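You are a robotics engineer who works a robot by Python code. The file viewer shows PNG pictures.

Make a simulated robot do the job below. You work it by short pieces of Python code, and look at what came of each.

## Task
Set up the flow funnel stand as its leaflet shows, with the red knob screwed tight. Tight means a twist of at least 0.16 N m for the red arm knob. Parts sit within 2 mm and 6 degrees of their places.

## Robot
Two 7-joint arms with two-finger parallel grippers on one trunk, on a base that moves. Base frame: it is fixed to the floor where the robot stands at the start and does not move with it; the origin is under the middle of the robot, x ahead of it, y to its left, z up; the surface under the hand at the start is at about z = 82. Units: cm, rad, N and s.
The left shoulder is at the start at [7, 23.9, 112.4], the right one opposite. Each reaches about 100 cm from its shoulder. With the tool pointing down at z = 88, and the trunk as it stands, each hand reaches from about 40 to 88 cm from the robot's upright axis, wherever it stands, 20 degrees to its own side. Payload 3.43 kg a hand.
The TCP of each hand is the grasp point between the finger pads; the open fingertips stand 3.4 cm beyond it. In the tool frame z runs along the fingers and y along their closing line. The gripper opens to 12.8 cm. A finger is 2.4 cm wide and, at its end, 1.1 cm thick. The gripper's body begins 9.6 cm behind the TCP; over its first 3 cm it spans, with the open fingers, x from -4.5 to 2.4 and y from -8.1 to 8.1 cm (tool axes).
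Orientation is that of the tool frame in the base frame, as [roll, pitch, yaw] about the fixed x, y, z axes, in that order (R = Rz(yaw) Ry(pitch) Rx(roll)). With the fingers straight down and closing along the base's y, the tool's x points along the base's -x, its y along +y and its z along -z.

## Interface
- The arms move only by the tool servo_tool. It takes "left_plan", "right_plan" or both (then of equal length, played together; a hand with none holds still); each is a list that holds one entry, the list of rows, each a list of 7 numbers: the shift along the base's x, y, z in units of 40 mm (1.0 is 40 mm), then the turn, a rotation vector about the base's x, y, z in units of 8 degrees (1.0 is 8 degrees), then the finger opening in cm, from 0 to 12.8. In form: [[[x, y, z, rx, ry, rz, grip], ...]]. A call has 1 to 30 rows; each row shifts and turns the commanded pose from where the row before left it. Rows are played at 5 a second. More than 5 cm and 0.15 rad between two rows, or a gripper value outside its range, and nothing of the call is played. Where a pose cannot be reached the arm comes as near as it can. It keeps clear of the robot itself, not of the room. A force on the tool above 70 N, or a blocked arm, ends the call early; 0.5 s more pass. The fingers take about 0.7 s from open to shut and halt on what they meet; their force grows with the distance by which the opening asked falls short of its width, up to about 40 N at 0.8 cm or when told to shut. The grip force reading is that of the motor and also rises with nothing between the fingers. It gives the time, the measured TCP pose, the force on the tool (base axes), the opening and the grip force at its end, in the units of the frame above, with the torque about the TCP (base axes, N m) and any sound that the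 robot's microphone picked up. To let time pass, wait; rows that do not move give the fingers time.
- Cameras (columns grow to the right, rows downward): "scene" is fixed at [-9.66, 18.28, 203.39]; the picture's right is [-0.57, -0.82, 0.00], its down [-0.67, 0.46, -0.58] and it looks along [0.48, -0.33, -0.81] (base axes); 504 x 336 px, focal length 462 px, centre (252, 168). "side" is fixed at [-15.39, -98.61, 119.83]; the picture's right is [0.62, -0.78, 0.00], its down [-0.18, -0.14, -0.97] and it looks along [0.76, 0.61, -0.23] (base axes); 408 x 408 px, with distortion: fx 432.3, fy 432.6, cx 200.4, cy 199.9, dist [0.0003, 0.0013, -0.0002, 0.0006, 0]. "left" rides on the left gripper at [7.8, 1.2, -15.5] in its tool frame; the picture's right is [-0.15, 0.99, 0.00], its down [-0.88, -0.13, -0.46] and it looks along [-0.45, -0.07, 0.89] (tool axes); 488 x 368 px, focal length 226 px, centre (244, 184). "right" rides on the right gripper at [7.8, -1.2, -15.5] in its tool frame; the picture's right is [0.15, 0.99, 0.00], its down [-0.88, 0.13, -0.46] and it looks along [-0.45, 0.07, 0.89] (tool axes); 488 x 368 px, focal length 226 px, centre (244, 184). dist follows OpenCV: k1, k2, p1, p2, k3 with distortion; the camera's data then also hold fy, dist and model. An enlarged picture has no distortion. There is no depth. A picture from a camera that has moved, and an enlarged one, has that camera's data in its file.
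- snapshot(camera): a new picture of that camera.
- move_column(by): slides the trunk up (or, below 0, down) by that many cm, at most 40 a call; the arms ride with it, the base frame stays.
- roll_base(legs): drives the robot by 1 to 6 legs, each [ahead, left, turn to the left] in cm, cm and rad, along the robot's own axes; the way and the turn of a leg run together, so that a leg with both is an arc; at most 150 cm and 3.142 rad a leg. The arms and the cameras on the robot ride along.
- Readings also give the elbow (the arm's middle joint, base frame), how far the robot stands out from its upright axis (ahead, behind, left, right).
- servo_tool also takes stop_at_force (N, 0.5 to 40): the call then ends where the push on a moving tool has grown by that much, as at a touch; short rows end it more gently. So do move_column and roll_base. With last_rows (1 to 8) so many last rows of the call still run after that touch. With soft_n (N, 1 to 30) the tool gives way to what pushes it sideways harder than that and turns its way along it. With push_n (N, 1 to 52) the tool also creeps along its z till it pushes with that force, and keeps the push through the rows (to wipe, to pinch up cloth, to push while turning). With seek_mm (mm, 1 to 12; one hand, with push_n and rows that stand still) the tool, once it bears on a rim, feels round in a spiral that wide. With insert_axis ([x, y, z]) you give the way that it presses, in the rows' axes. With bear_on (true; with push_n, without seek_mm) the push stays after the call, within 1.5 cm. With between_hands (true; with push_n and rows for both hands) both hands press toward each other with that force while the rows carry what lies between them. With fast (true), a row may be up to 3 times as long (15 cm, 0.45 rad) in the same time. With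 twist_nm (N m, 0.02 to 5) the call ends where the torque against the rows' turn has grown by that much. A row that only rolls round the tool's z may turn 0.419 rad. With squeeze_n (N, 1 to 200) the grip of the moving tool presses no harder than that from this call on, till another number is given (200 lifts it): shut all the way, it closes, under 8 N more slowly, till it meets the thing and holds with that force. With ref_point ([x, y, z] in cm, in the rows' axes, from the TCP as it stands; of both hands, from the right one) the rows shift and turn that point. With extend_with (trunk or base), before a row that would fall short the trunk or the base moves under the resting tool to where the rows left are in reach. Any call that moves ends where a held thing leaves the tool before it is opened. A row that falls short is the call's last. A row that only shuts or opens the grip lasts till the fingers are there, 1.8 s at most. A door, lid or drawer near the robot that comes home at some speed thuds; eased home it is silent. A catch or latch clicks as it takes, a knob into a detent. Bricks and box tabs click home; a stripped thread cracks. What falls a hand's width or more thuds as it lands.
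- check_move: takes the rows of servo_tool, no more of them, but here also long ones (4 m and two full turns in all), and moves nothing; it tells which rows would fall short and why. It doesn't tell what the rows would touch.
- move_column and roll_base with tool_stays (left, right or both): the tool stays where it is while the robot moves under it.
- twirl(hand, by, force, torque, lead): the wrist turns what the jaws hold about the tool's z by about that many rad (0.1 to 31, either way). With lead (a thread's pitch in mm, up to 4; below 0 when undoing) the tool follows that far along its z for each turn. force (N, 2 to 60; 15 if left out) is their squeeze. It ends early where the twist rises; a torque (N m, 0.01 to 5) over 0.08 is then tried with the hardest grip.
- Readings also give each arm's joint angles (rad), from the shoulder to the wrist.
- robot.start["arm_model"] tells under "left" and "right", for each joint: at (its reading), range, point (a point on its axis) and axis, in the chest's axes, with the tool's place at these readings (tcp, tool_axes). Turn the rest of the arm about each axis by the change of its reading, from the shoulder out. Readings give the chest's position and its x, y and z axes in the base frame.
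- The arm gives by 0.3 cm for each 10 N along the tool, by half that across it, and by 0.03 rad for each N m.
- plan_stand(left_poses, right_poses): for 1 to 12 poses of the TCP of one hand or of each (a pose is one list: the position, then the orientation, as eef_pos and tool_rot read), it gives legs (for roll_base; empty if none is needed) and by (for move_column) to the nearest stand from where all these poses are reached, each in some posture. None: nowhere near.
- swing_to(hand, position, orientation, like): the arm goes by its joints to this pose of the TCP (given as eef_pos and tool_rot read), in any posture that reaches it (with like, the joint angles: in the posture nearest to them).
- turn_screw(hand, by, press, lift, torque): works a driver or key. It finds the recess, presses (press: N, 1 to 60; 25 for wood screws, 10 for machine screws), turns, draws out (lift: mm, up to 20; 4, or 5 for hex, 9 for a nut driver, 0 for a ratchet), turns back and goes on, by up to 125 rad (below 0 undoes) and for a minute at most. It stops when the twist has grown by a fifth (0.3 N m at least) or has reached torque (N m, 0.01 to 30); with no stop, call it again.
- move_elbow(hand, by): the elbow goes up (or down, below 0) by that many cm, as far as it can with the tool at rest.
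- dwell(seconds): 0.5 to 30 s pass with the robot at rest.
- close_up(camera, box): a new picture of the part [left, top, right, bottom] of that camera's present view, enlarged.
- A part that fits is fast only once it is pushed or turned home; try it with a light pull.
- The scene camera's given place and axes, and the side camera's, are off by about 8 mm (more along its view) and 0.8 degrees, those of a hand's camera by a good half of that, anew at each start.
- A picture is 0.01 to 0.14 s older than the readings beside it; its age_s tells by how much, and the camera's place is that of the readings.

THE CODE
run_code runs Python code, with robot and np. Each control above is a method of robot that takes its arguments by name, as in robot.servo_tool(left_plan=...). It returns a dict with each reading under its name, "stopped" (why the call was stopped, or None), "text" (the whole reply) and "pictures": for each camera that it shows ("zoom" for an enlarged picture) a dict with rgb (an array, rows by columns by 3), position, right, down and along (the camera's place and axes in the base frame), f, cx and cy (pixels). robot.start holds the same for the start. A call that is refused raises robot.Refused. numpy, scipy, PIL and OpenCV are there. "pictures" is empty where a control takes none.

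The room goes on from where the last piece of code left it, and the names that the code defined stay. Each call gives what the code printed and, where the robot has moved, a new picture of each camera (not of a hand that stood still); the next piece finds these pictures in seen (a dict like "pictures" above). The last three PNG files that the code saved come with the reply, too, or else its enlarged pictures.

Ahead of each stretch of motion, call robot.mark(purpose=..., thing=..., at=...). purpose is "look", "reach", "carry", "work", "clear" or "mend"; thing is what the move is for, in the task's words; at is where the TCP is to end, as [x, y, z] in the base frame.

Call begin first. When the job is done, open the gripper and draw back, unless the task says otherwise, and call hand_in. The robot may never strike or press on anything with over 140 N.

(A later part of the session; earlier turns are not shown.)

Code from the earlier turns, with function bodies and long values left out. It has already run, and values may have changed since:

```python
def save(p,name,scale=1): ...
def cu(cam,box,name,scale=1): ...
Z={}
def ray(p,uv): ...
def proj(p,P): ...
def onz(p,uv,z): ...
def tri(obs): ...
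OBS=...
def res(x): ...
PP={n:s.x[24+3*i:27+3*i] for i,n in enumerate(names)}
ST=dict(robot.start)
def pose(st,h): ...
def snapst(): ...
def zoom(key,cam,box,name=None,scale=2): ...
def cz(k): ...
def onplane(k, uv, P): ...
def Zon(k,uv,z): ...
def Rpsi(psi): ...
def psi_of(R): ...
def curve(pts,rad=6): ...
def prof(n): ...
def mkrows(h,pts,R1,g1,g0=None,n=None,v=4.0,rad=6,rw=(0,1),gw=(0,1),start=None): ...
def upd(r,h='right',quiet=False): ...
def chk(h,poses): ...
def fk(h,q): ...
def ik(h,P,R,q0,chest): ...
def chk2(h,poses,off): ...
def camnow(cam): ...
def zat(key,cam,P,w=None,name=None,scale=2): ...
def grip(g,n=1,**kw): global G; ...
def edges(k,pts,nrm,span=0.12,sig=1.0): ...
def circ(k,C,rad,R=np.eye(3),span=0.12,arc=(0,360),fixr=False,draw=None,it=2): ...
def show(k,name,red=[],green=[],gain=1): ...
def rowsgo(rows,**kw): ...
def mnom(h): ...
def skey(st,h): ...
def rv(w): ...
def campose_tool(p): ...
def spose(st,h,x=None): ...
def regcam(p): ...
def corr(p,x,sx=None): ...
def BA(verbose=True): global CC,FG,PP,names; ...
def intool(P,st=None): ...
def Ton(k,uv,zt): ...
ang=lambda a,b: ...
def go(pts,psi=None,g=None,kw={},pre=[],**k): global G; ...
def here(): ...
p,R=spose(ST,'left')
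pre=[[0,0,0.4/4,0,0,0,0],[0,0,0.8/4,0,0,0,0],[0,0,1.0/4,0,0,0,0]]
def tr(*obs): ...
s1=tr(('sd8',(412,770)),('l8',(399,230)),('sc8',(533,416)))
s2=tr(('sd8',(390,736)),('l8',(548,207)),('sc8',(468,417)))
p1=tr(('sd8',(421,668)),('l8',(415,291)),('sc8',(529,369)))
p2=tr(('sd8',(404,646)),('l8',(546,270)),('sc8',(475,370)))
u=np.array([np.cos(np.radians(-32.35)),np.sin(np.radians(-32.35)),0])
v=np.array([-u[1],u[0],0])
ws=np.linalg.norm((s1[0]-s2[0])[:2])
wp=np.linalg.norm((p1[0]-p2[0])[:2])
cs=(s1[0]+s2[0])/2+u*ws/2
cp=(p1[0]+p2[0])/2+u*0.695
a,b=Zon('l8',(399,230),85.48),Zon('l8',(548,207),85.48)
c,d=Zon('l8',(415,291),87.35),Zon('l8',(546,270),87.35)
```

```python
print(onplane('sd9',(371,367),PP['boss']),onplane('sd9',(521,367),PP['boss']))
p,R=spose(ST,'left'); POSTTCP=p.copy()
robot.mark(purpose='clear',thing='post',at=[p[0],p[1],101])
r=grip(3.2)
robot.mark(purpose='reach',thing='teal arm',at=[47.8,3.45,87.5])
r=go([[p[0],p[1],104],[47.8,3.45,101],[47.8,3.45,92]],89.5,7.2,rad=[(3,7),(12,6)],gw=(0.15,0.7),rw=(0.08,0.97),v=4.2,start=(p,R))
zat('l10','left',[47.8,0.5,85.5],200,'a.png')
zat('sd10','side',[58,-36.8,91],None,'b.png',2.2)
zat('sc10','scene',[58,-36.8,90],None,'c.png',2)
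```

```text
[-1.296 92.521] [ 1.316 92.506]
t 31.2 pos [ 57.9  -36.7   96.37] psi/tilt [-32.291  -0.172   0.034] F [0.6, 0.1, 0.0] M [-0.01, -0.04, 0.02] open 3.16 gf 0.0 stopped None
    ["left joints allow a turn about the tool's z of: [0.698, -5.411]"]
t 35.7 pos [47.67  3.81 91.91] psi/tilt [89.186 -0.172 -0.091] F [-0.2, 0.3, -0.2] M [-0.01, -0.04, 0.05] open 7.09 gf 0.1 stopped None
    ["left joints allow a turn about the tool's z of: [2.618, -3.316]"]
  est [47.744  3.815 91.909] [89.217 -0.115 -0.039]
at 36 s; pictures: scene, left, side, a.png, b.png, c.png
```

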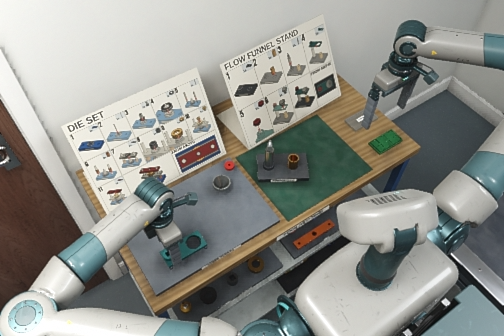

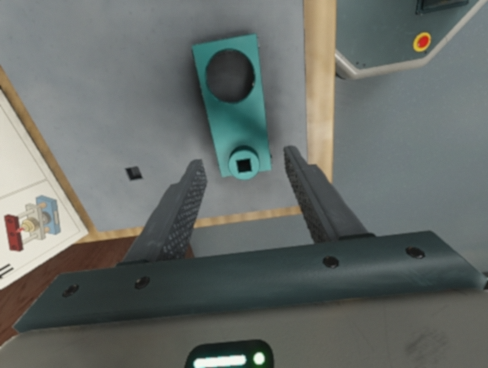

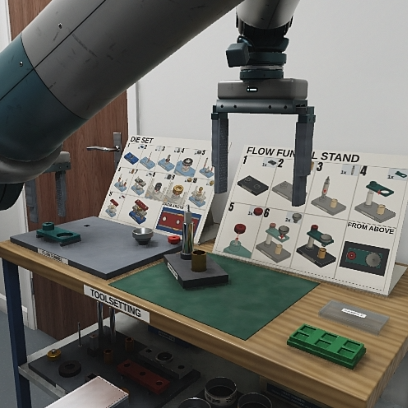

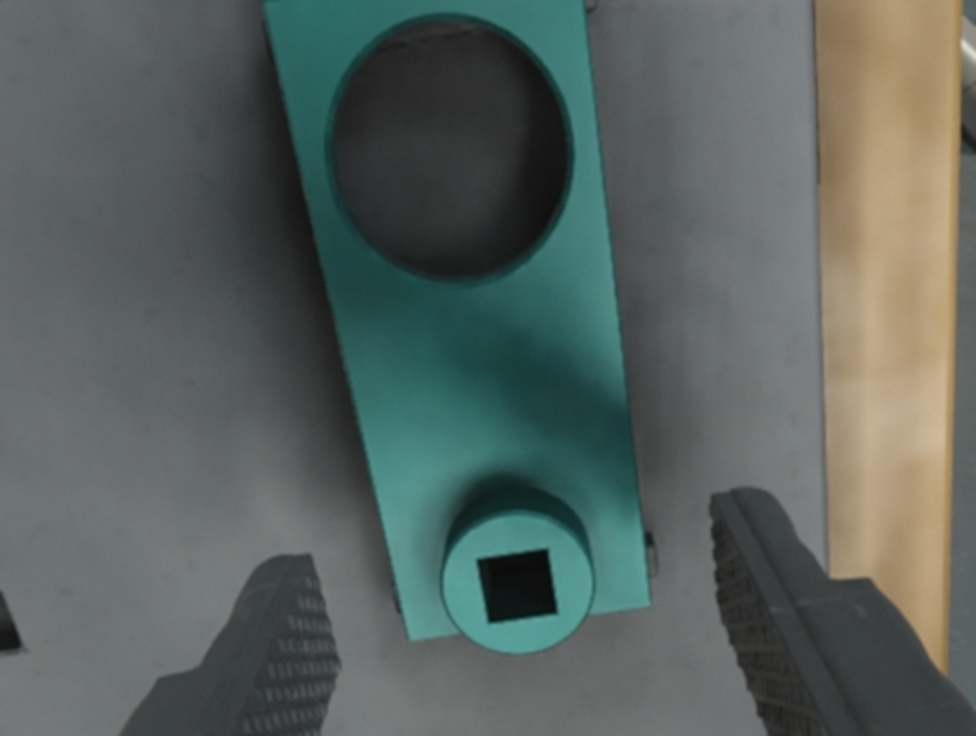

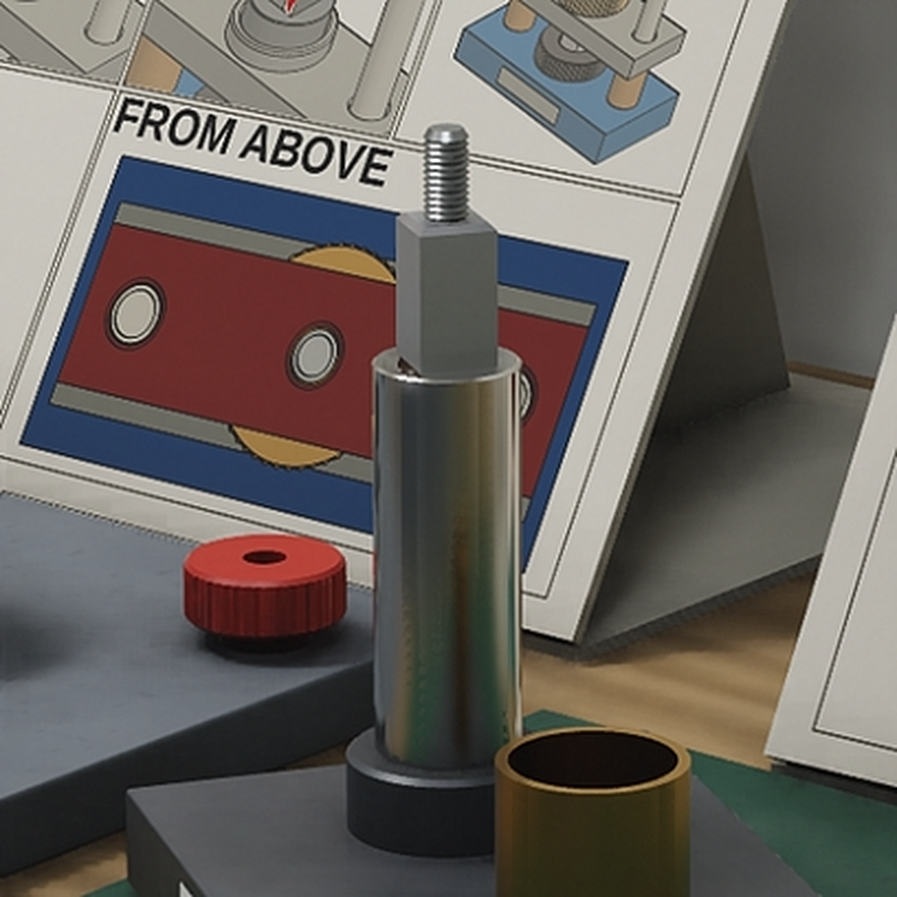

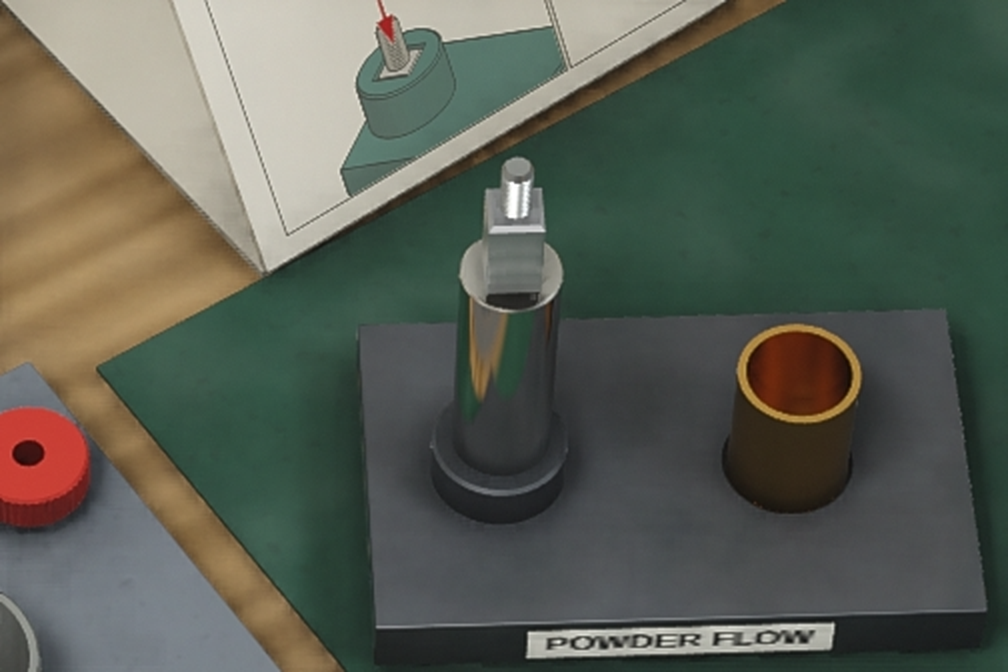

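```python
print('tip',tr(('sd10',(446,128)),('sc10',(518,167))))
c=circ('l10',Zon('l10',(518,582),87.18),1.57); print(c,intool(c[0]))
sq=[Zon('l10',uv,87.18) for uv in [(477,559),(548,548),(558,613),(488,624)]]; print(np.mean(sq,0),[np.linalg.norm(sq[i]-sq[i-1]) for i in range(4)])
c2=circ('l10',Zon('l10',(450,153),85.52),2.22,span=0.1); print(c2,ang(c2[0],c[0]))
for n,uv in dict(A1=(650,605),A4=(409,641)).items(): print(n,Zon('l10',uv,85.525),PP[n])
print('edges',ang(Zon('l10',(584,5),85.525),Zon('l10',(650,605),85.525)),ang(Zon('l10',(263,5),85.525),Zon('l10',(409,641),85.525)))
print('rail',Zon('l10',(656,546),84.65),Zon('l10',(659,576),84.65),Zon('l10',(653,532),83.5))
zat('l10b','left',[47.8,0,85.5],240,'a.png')
```

```text
tip (array([ 58.003, -36.826,  96.78 ]), [0.01707258220959735, 0.01707258220956441])
(array([47.865,  4.435, 87.18 ]), 1.472, 0.88) [-0.613 -0.109  4.73 ]
[47.865  4.444 87.18 ] [np.float64(1.4116918997211547), np.float64(1.4011035365480393), np.float64(1.4010452321383795), np.float64(1.4235975796162996)]
(array([47.769, -3.305, 85.52 ]), 2.178, 0.57) 89.2884282507114
A1 [45.24   6.042 85.525] [45.173  5.997 85.529]
A4 [50.546  6.017 85.525] [50.45   5.957 85.525]
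edges 89.3022255456753 89.55579709694308
rail [44.904  5.067 84.65 ] [44.915  5.781 84.65 ] [44.854  5.177 83.5  ]
at 36 s; pictures: a.png
```

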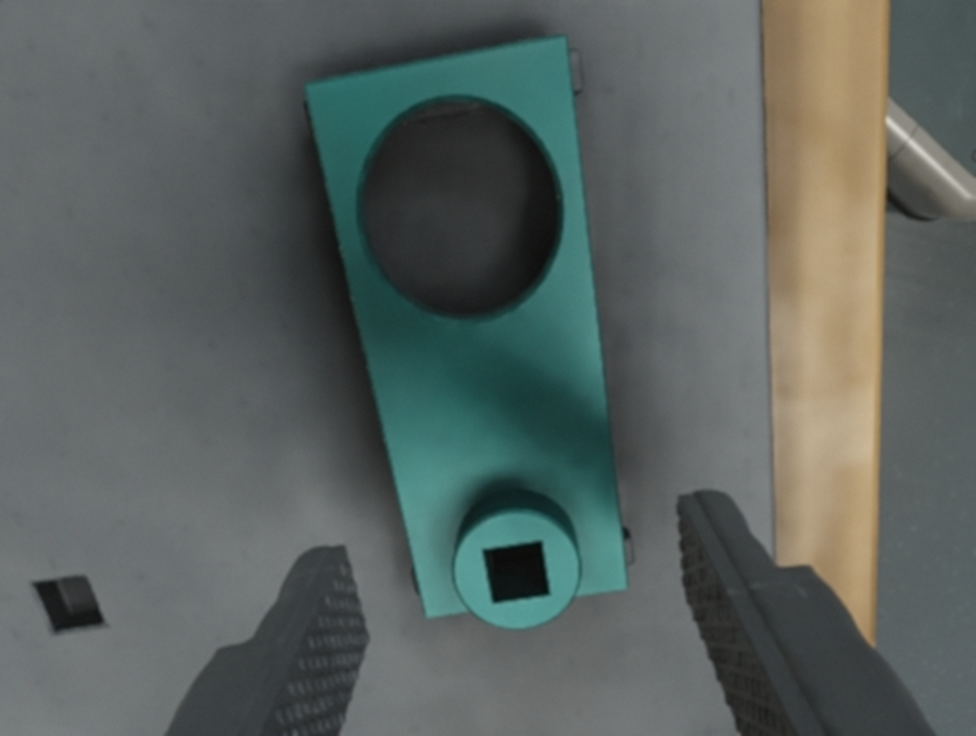

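```python
OBS['l10b']=dict(A1=(627,588),A2=(566,36),A3=(306,84),A4=(426,618),ab=(517,572))
r=go([[47.86,3.55,87.6]],89.4,6.6,v=1.8)
r=grip(0); here()
zat('l11','left',[47.8,2,86],200,'a.png')
zat('sd11','side',[47.8,2,87],None,'b.png',2.2)
c=circ('l11',[47.865,4.44,87.18],1.475,span=0.2,it=3); abT=intool(c[0]); print(c,abT)
```

```text
t 37.0 pos [47.75  3.36 87.49] psi/tilt [89.587 -0.172 -0.034] F [-0.7, -1.0, -0.5] M [-0.02, 0.0, 0.03] open 6.68 gf 0.1 stopped None
    ["left joints allow a turn about the tool's z of: [2.618, -3.142]"]
  est [47.803  3.358 87.507] [89.668 -0.181  0.017]
t 38.0 pos [47.88  3.49 87.46] psi/tilt [89.587 -0.057  0.034] F [-0.3, 0.0, -0.1] M [0.07, 0.02, -0.02] open 5.37 gf 40.2 stopped None
    ["left joints allow a turn about the tool's z of: [2.618, -3.142]"]
  est [47.902  3.405 87.5  ] [89.588 -0.063  0.003]
(array([47.91,  4.35, 87.18]), 1.463, 0.85) [-0.945 -0.001  0.321]
at 38 s; pictures: scene, left, side, a.png, b.png
```

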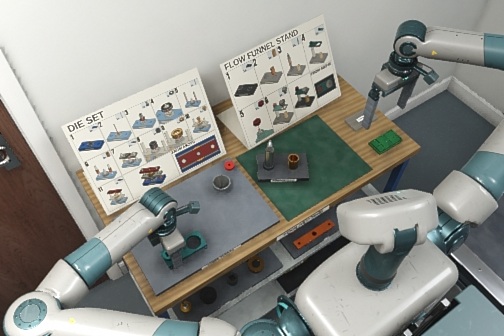

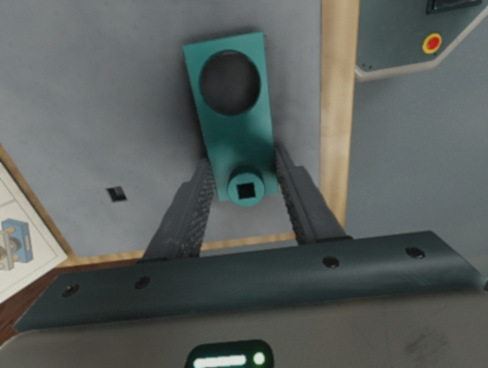

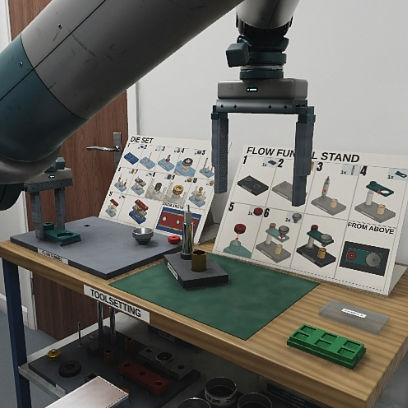

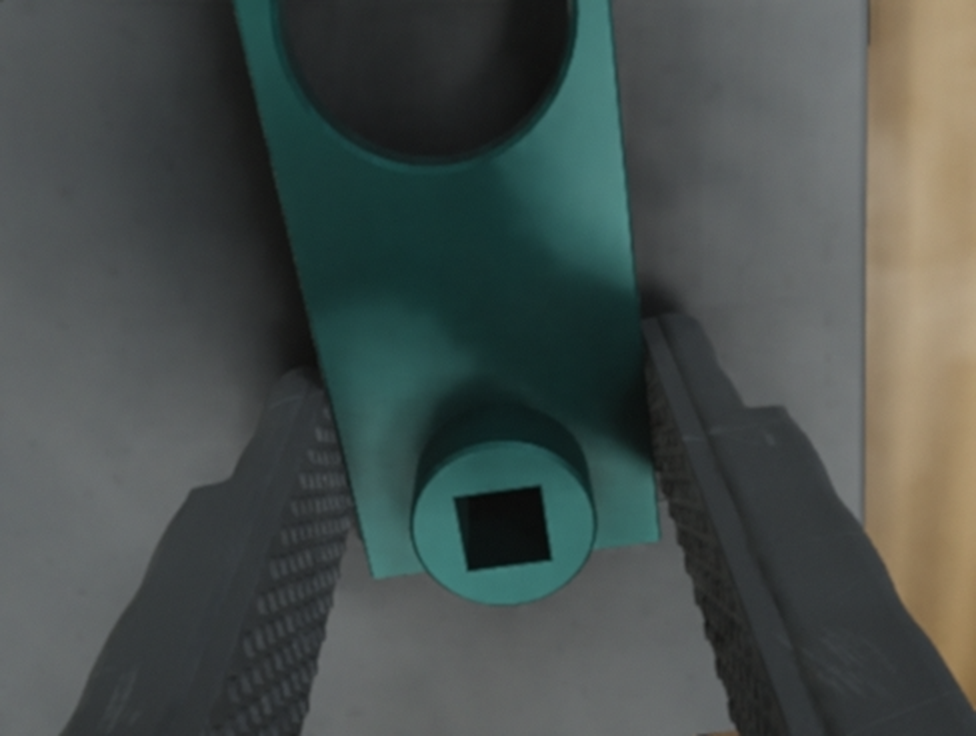

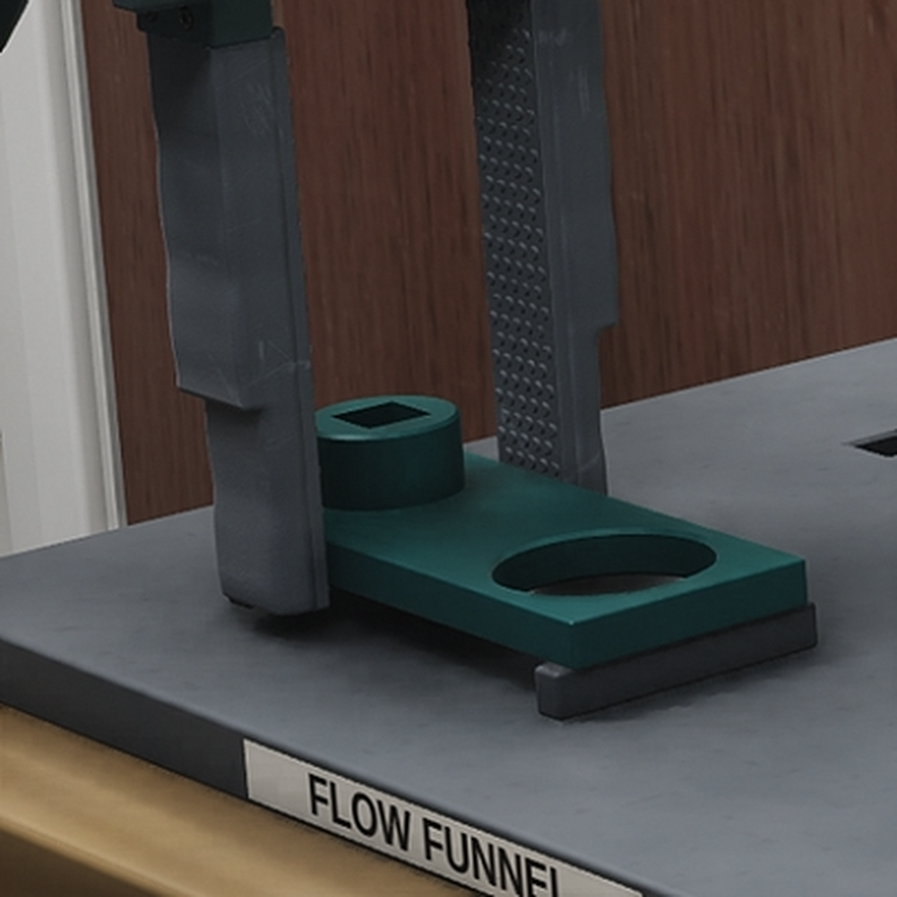

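```python
POST=np.array([58.0,-36.82,96.78])
tgt=POST-Rpsi(57.65)@abT; tgt[2]=100.5; print(tgt)
robot.mark(purpose='carry',thing='teal arm',at=[tgt[0],tgt[1],95.4])
p,R=spose(ST,'left')
r=go([[p[0],p[1],94],[51,-12,102.8],[tgt[0],tgt[1],102.8],tgt],57.65,rad=[(4.5,8),(8,10),(5,1.8)],rw=(0.08,0.92),v=4.0)
zat('l12','left',[57,-38.4,99],160,'a.png')
zat('sd12','side',[57,-38,96],None,'b.png',2.2)
zat('sc12','scene',[57,-38.4,96],None,'c.png',2)
```

```text
[ 57.493 -37.618 100.5  ]
t 41.7 pos [ 57.35 -37.63 100.7 ] psi/tilt [57.788  0.     0.034] F [0.1, 0.3, -1.7] M [0.02, -0.01, 0.0] open 5.37 gf 40.0 stopped None
    ["left joints allow a turn about the tool's z of: [2.269, -4.014]"]
  est [ 57.424 -37.696 100.794] [57.825  0.034  0.078]
at 42 s; pictures: scene, left, side, a.png, b.png, c.png
```

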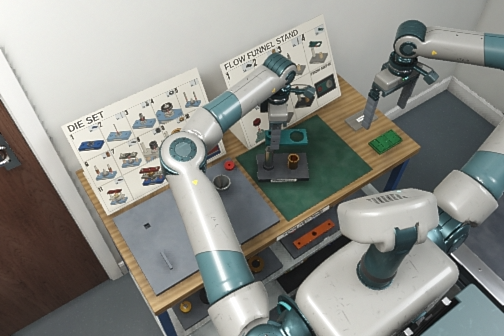

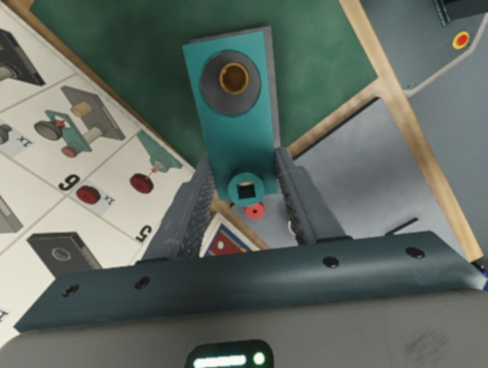

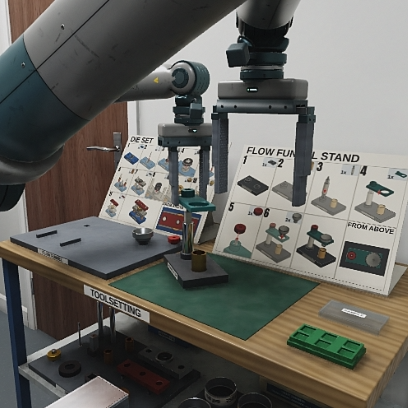

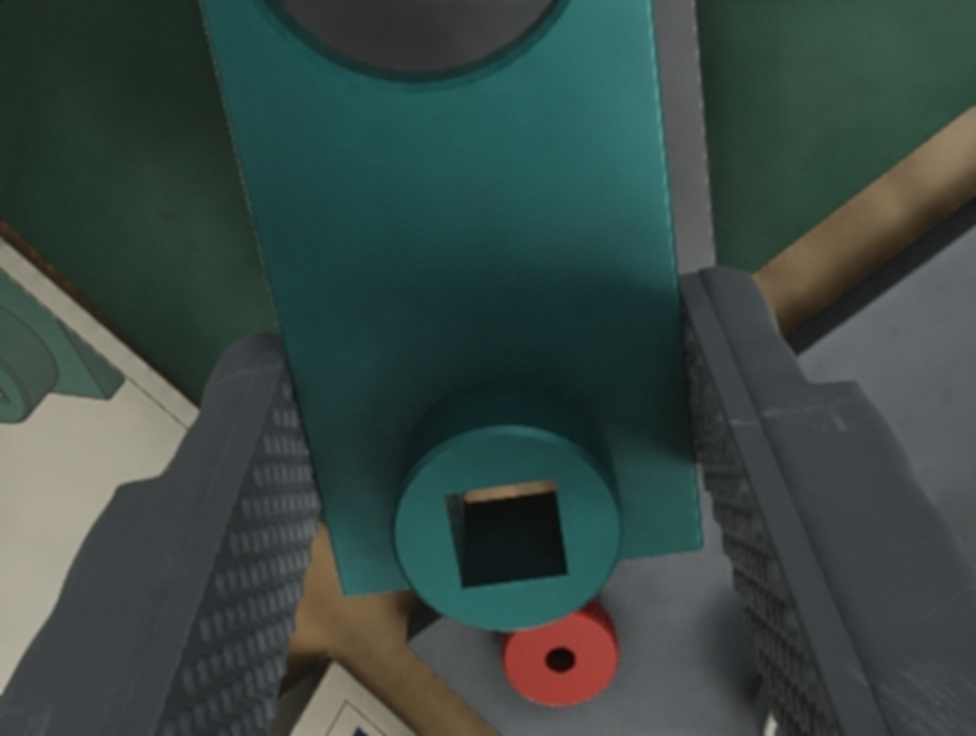

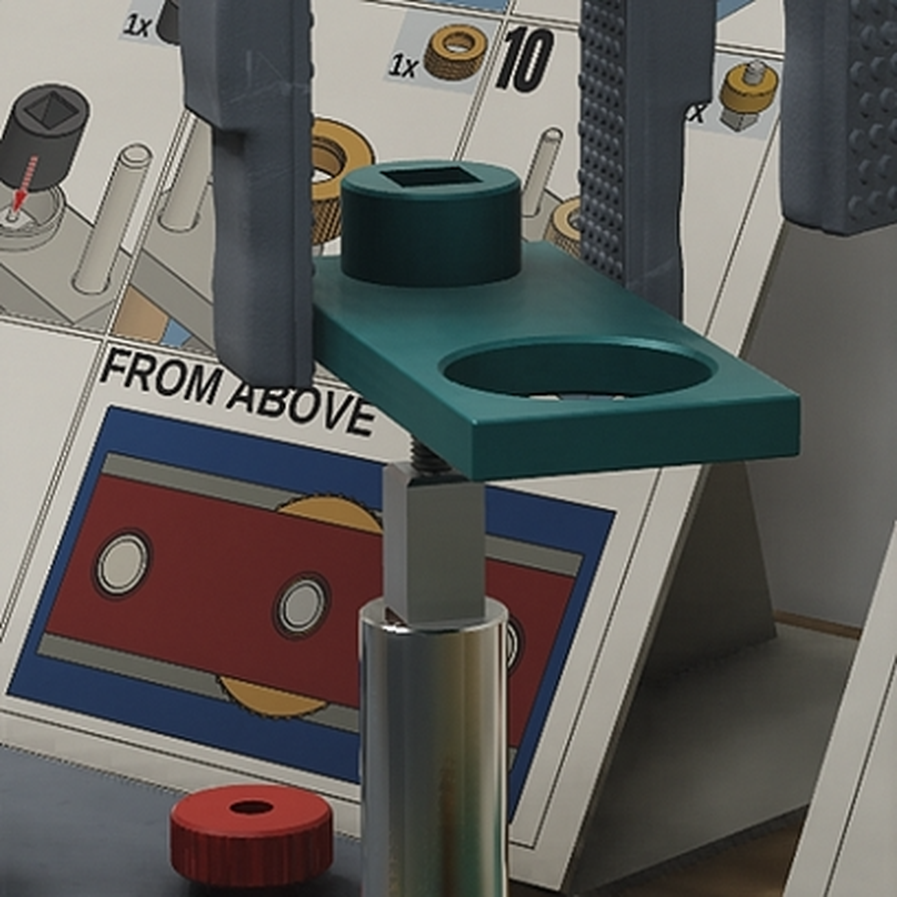

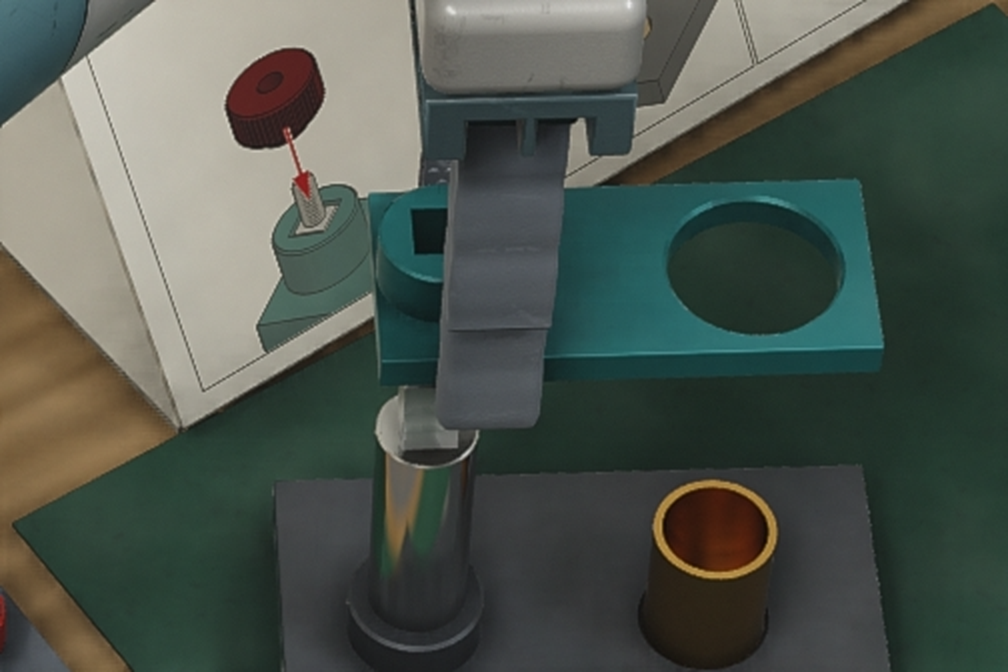

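```python
a2=tr(('sd12',(472,420)),('sc12',(883,346))); a3=tr(('sd12',(801,394)),('sc12',(859,179))); a4=tr(('sd12',(546,240)),('sc12',(368,194))); print(a2,a3,a4)
zz=(a2[0][2]+a3[0][2])/2
A1=Zon('sc12',(381,358),zz);A4=Zon('sc12',(368,194),zz); m=(a2[0]+a3[0])/2; e=(A1+A4)/2; dirn=(e-m)/np.linalg.norm(e-m)
Lr=np.linalg.norm(((PP['A2']+PP['A3'])/2-PP['ab'])[:2]); Le=np.linalg.norm(((PP['A1']+PP['A4'])/2-PP['ab'])[:2])
print(A1,A4,ang(m,e),np.linalg.norm(e-m),Lr,Le,m+dirn*Lr,e-dirn*Le)
print('side',onplane('sd12',(341,180),POST),onplane('sd12',(522,180),POST),onplane('sd12',(359,615),POST),onplane('sd12',(508,615),POST))
t,R=spose(ST,'left'); c=circ('l12',t+R@abT,1.47,R); print(c,intool(c[0]))
zat('l12b','left',[54,-43.3,92],130,'a.png')
print(circ('l12b',[53.87,-43.32,87.92],1.62,span=0.2,it=3),circ('sc12',[53.87,-43.32,87.92],1.62,span=0.15,it=3))
print(circ('l12b',[53.85,-43.4,zz],2.1,span=0.12,it=3),circ('sc12',[53.85,-43.4,zz],2.2,span=0.12,it=3,draw='b.png'))
print('knob',Zon('l12',(560,660),PP['knob'][2]),PP['knob'])
```

```text
(array([ 50.024, -44.33 ,  98.77 ]), [0.007805109866113467, 0.007805109866128951]) (array([ 54.548, -47.22 ,  98.743]), [0.039150851184648235, 0.03915085118464925]) (array([ 61.004, -36.904,  98.723]), [0.02496150490448033, 0.02496150490447312])
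[ 56.572 -34.098  98.756] [ 60.956 -36.866  98.756] 57.81615948841878 12.162159143047495 10.572135319748826 1.5778207417020536 [ 57.917 -36.827  98.756] [ 57.923 -36.817  98.756]
side [ -1.537 100.288] [  1.56  100.278] [-1.281 92.558] [ 1.313 92.543]
(array([ 57.943, -36.875, 100.472]), 1.471, 0.78) [-0.971 -0.003  0.321]
(array([ 53.923, -43.399,  87.92 ]), 1.616, 1.0) (array([ 53.901, -43.357,  87.92 ]), 1.61, 1.0)
(array([ 53.834, -43.377,  98.756]), 2.132, 0.87) (array([ 53.82 , -43.346,  98.756]), 2.218, 0.62)
knob [ 64.824 -26.433  85.242] [ 64.757 -26.413  85.242]
at 42 s; pictures: a.png, b.png
```

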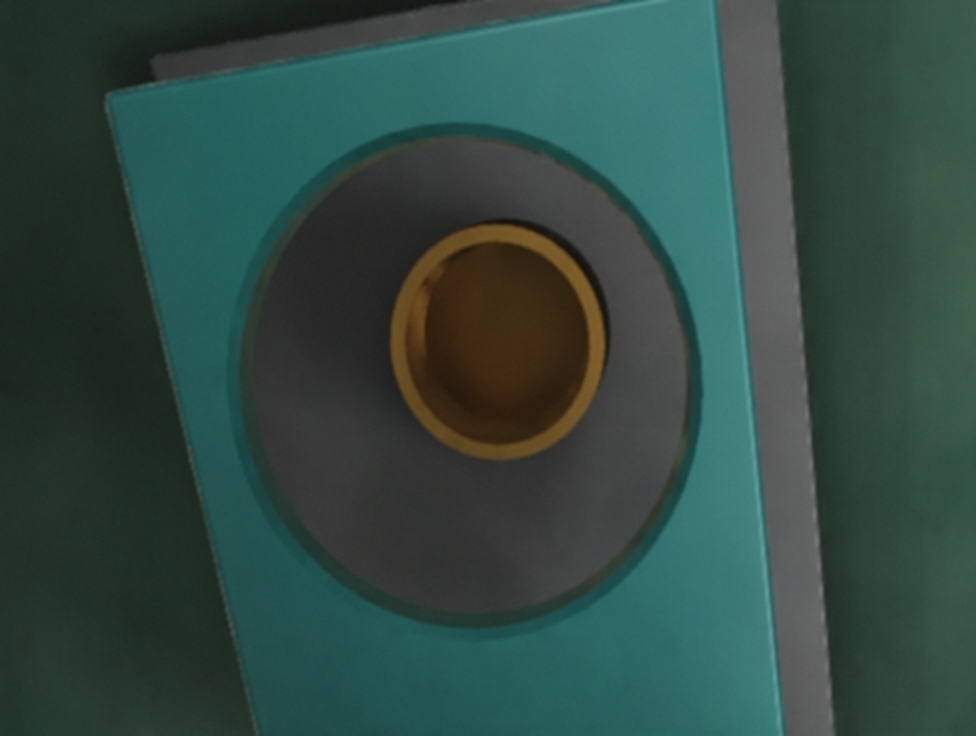

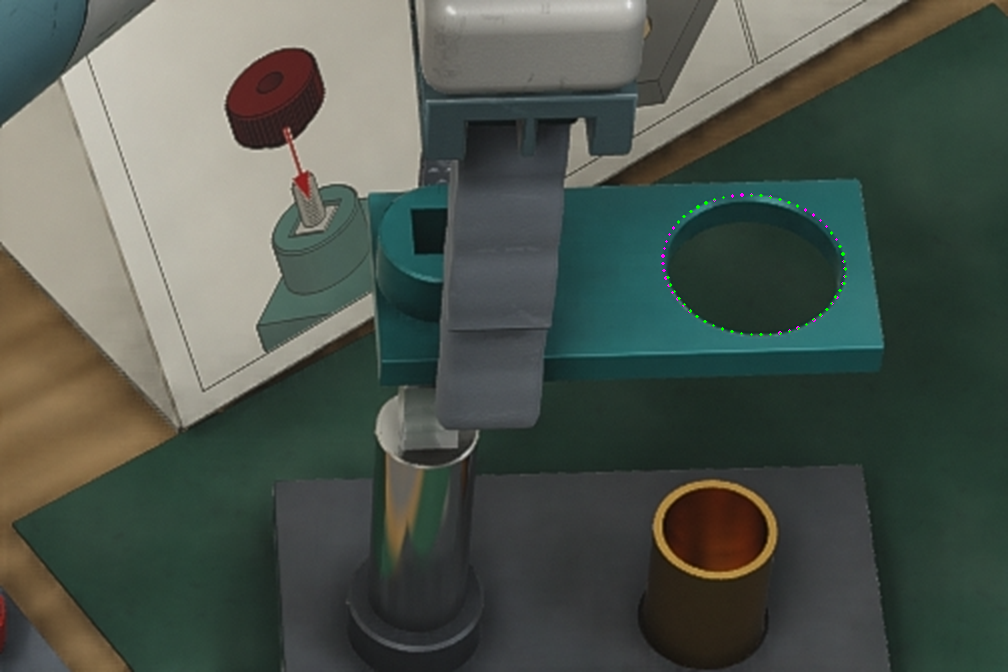

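```python
r=rowsgo([[0.025,0.02,-0.5,0,0,-0.08],[0.02,0.015,-0.5,0,0,-0.08],[0,0,-0.5],[0,0,-0.5],[0,0,-0.4]]+[[0,0,-0.25]]*3+[[0,0,-0.35]]*5+[[0,0,-0.25]]*4,stop_at_force=7); here()
zat('l13','left',[57,-38.4,94],160,'a.png')
zat('sd13','side',[57,-38,96],None,'b.png',2.2)
zat('sc13','scene',[57,-38.4,96],None,'c.png',2)
```

```text
t 45.6 pos [ 57.62 -37.75  95.67] psi/tilt [57.387 -0.229 -0.149] F [-1.3, 0.7, 0.5] M [0.08, -0.01, 0.05] open 5.37 gf 40.6 stopped stopped in row 17 (left hand): the force on the tool changed by as much as was asked; the commanded pose now lies on the row's line, as far along as the tool got
    ["left joints allow a turn about the tool's z of: [2.269, -3.84]", "stopped in row 17 (left hand): the force on the tool changed by as much as was asked; the commanded pose now lies on the row's line, as far along as the tool got"]
  est [ 57.595 -37.754  95.651] [57.41  -0.15  -0.116]
at 46 s; pictures: scene, left, side, a.png, b.png, c.png
```

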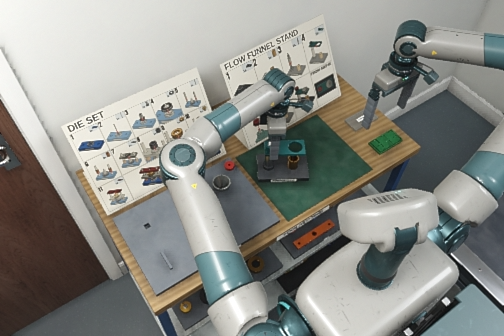

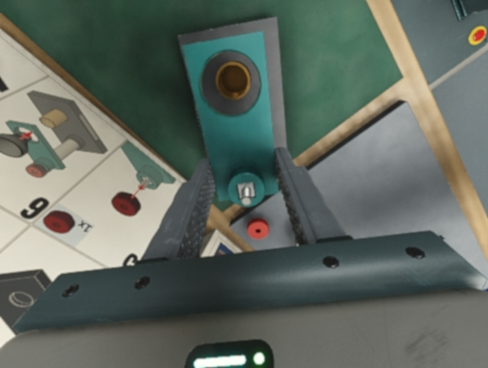

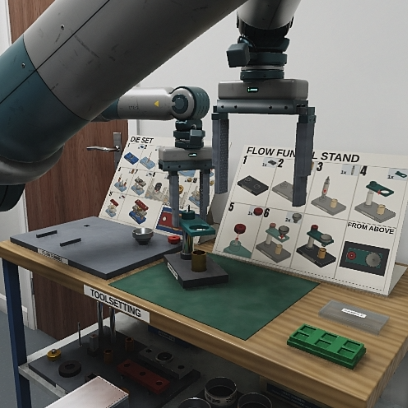

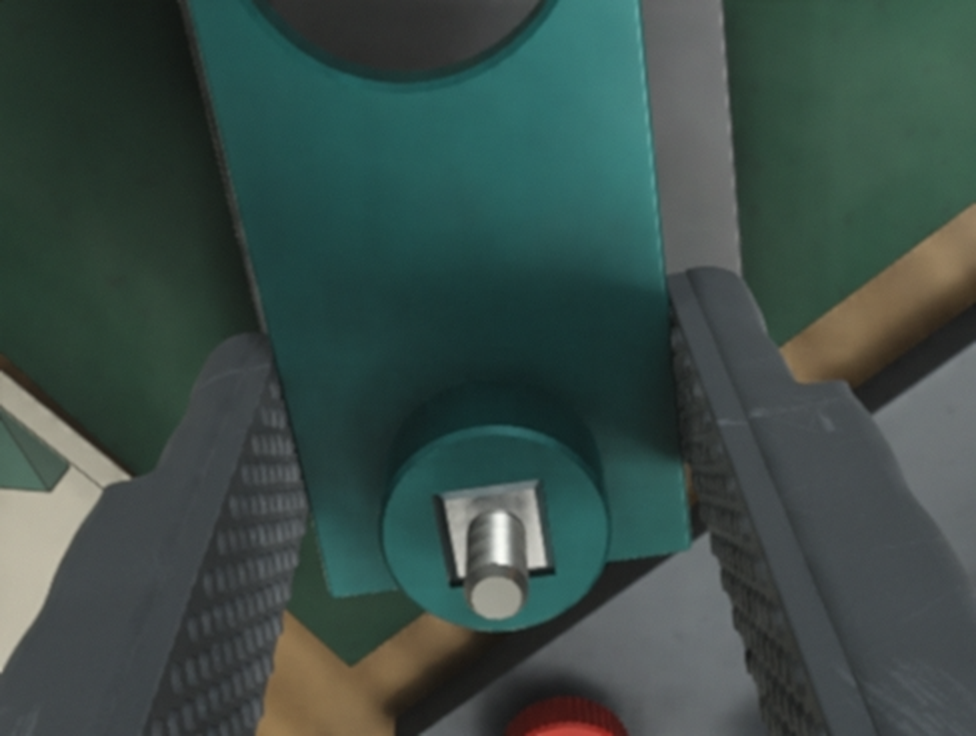

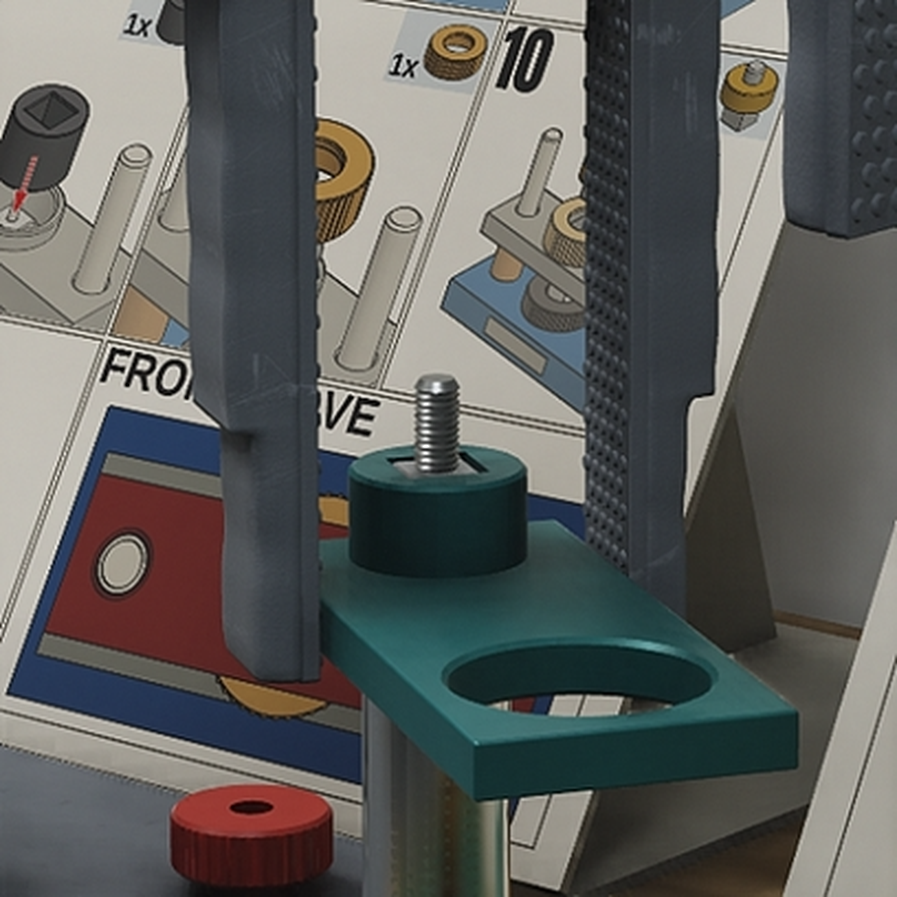

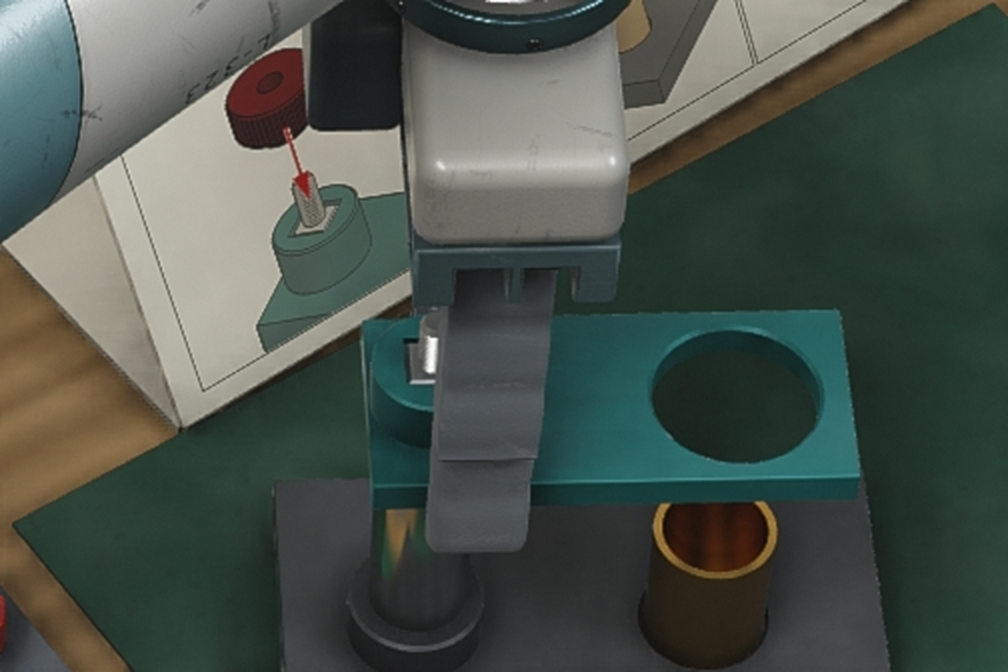

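```python
a2=tr(('sd13',(476,742)),('sc13',(860,477))); print(a2,onplane('sd13',(477,801),a2[0]),onplane('sd13',(349,470),POST),onplane('sd13',(527,470),POST))
p,R=spose(ST,'left')
robot.mark(purpose='clear',thing='teal arm',at=[60.3,-33.5,96.5])
r=grip(7.0)
robot.mark(purpose='reach',thing='red knob',at=[64.78,-26.42,87.45])
r=go([[64.78,-26.42,97.5],[64.78,-26.42,91]],57.4,4.8,rad=[(5,5)],gw=(0.35,0.9),v=3.0,start=(p,R))
zat('l14','left',PP['knob'],100,'a.png')
zat('sd14','side',[60,-33,91.5],None,'b.png',2.2)
zat('sc14','scene',[58,-36.8,92],None,'c.png',2)
c=circ('l14',PP['knob'],1.58,span=0.25,it=3); print(c,intool(c[0])); c=circ('l14',c[0],0.4,it=3); print(c,intool(c[0]))
```

```text
(array([ 50.06 , -44.336,  93.595]), [0.037853280790628364, 0.037853280790642735]) [ 0.043 92.662] [-1.437 95.165] [ 1.644 95.15 ]
t 46.3 pos [ 57.63 -37.8   95.66] psi/tilt [57.387 -0.229 -0.149] F [0.0, 0.6, -0.4] M [0.01, 0.03, 0.02] open 6.95 gf 0.0 stopped None
    ["left joints allow a turn about the tool's z of: [2.269, -3.84]"]
t 48.4 pos [ 64.6  -26.34  90.96] psi/tilt [57.215  0.401  0.149] F [0.7, 0.0, -0.1] M [-0.03, 0.02, 0.03] open 4.72 gf 0.2 stopped None
    ["left joints allow a turn about the tool's z of: [2.094, -4.363]"]
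  est [ 64.616 -26.359  90.992] [57.276  0.467  0.16 ]
(array([ 64.801, -26.342,  85.242]), 1.574, 0.82) [-0.161 -0.162  5.749]
(array([ 64.838, -26.308,  85.242]), 0.428, 1.0) [-0.21  -0.175  5.749]
at 48 s; pictures: scene, left, side, a.png, b.png, c.png
```

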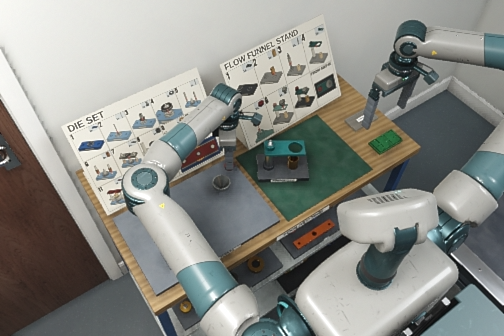

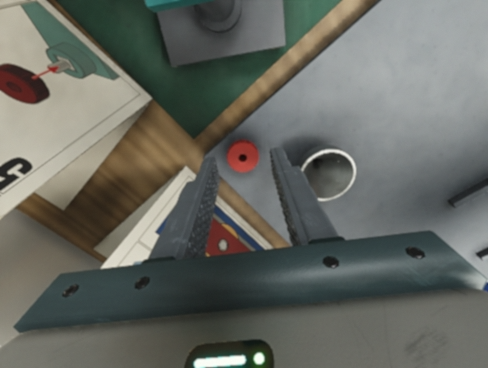

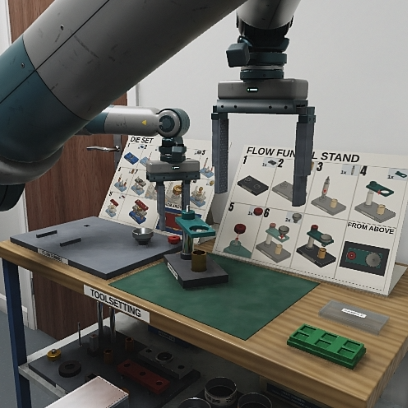

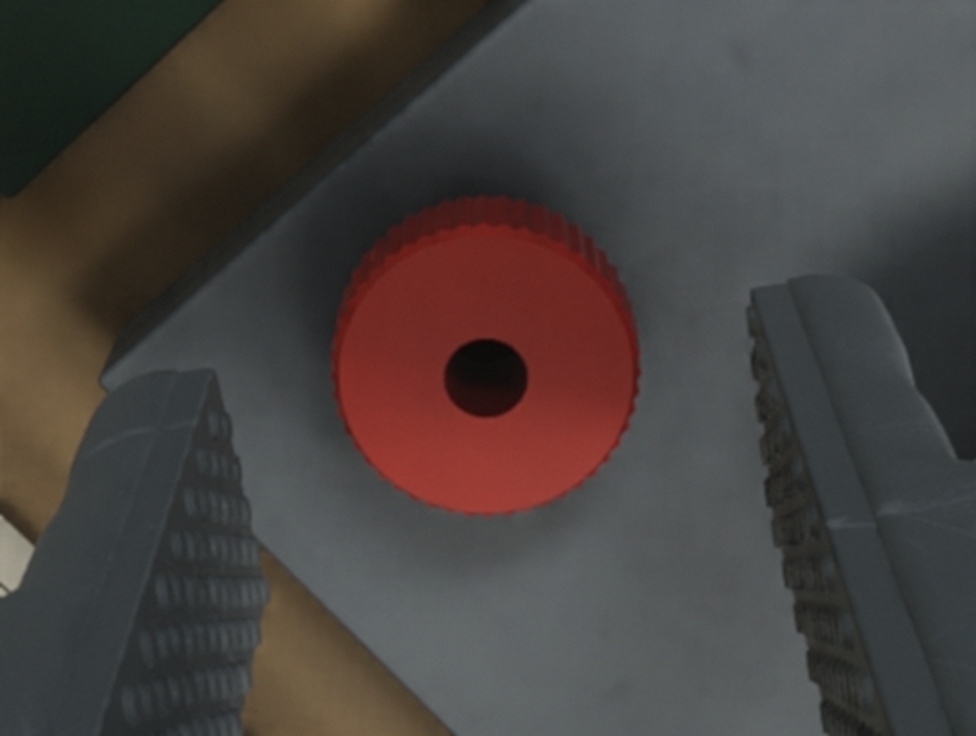

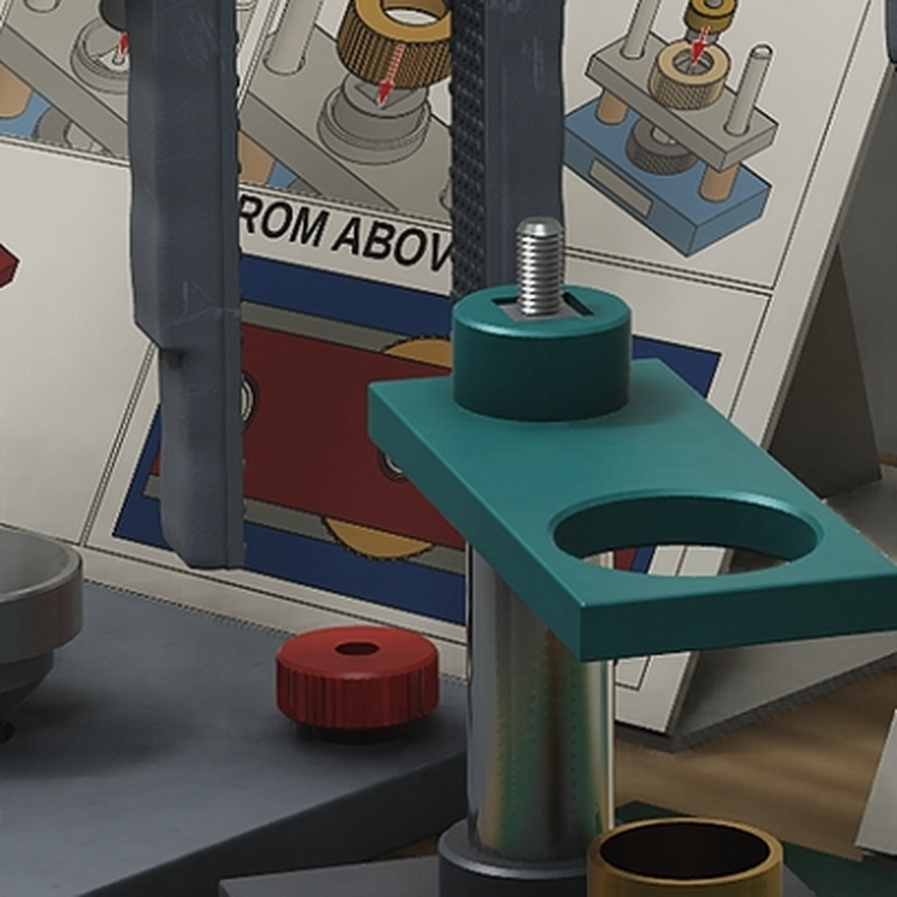

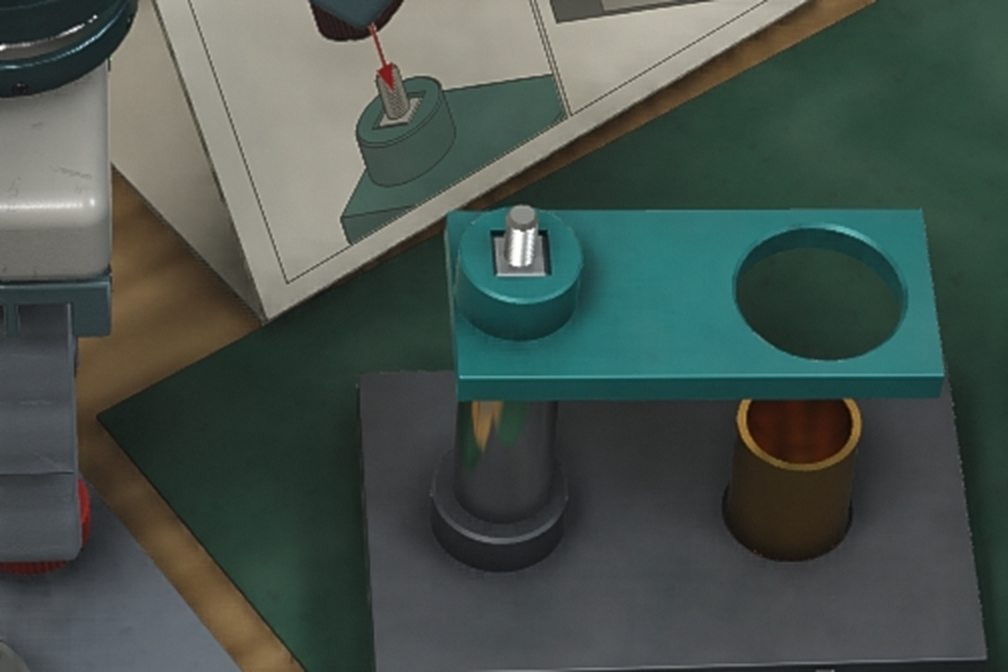

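```python
tipn=tr(('sd14',(539,221)),('sc14',(522,215))); print('stud',tipn)
r=go([[64.82,-26.32,87.45]],57.4,4.4,v=1.5)
r=grip(0,squeeze_n=20); here()
zat('l15','left',PP['knob'],100,'a.png')
zat('sd15','side',[60,-33,91.5],None,'b.png',2.2)
c=circ('l15',[64.82,-26.32,85.24],0.428,span=0.25,it=3); knT=intool(c[0]); print(c,knT)
```

```text
stud (array([ 57.933, -36.896,  96.797]), [0.014350420454608496, 0.014350420454615653])
t 49.7 pos [ 64.73 -26.36  87.36] psi/tilt [57.788 -0.115 -0.206] F [0.1, -0.6, 0.6] M [0.04, 0.04, 0.0] open 4.42 gf 0.1 stopped None
    ["left joints allow a turn about the tool's z of: [2.094, -3.84]"]
  est [ 64.775 -26.341  87.373] [57.796 -0.021 -0.233]
t 50.9 pos [ 64.76 -26.35  87.35] psi/tilt [57.788 -0.115 -0.091] F [0.4, 0.0, 0.1] M [-0.01, 0.03, 0.0] open 3.11 gf 17.4 stopped None
    ["left joints allow a turn about the tool's z of: [2.094, -3.84]"]
  est [ 64.817 -26.35   87.37 ] [57.834 -0.043 -0.119]
(array([ 64.848, -26.329,  85.24 ]), 0.43, 1.0) [-0.033 -0.011  2.13 ]
at 51 s; pictures: scene, left, side, a.png, b.png
```

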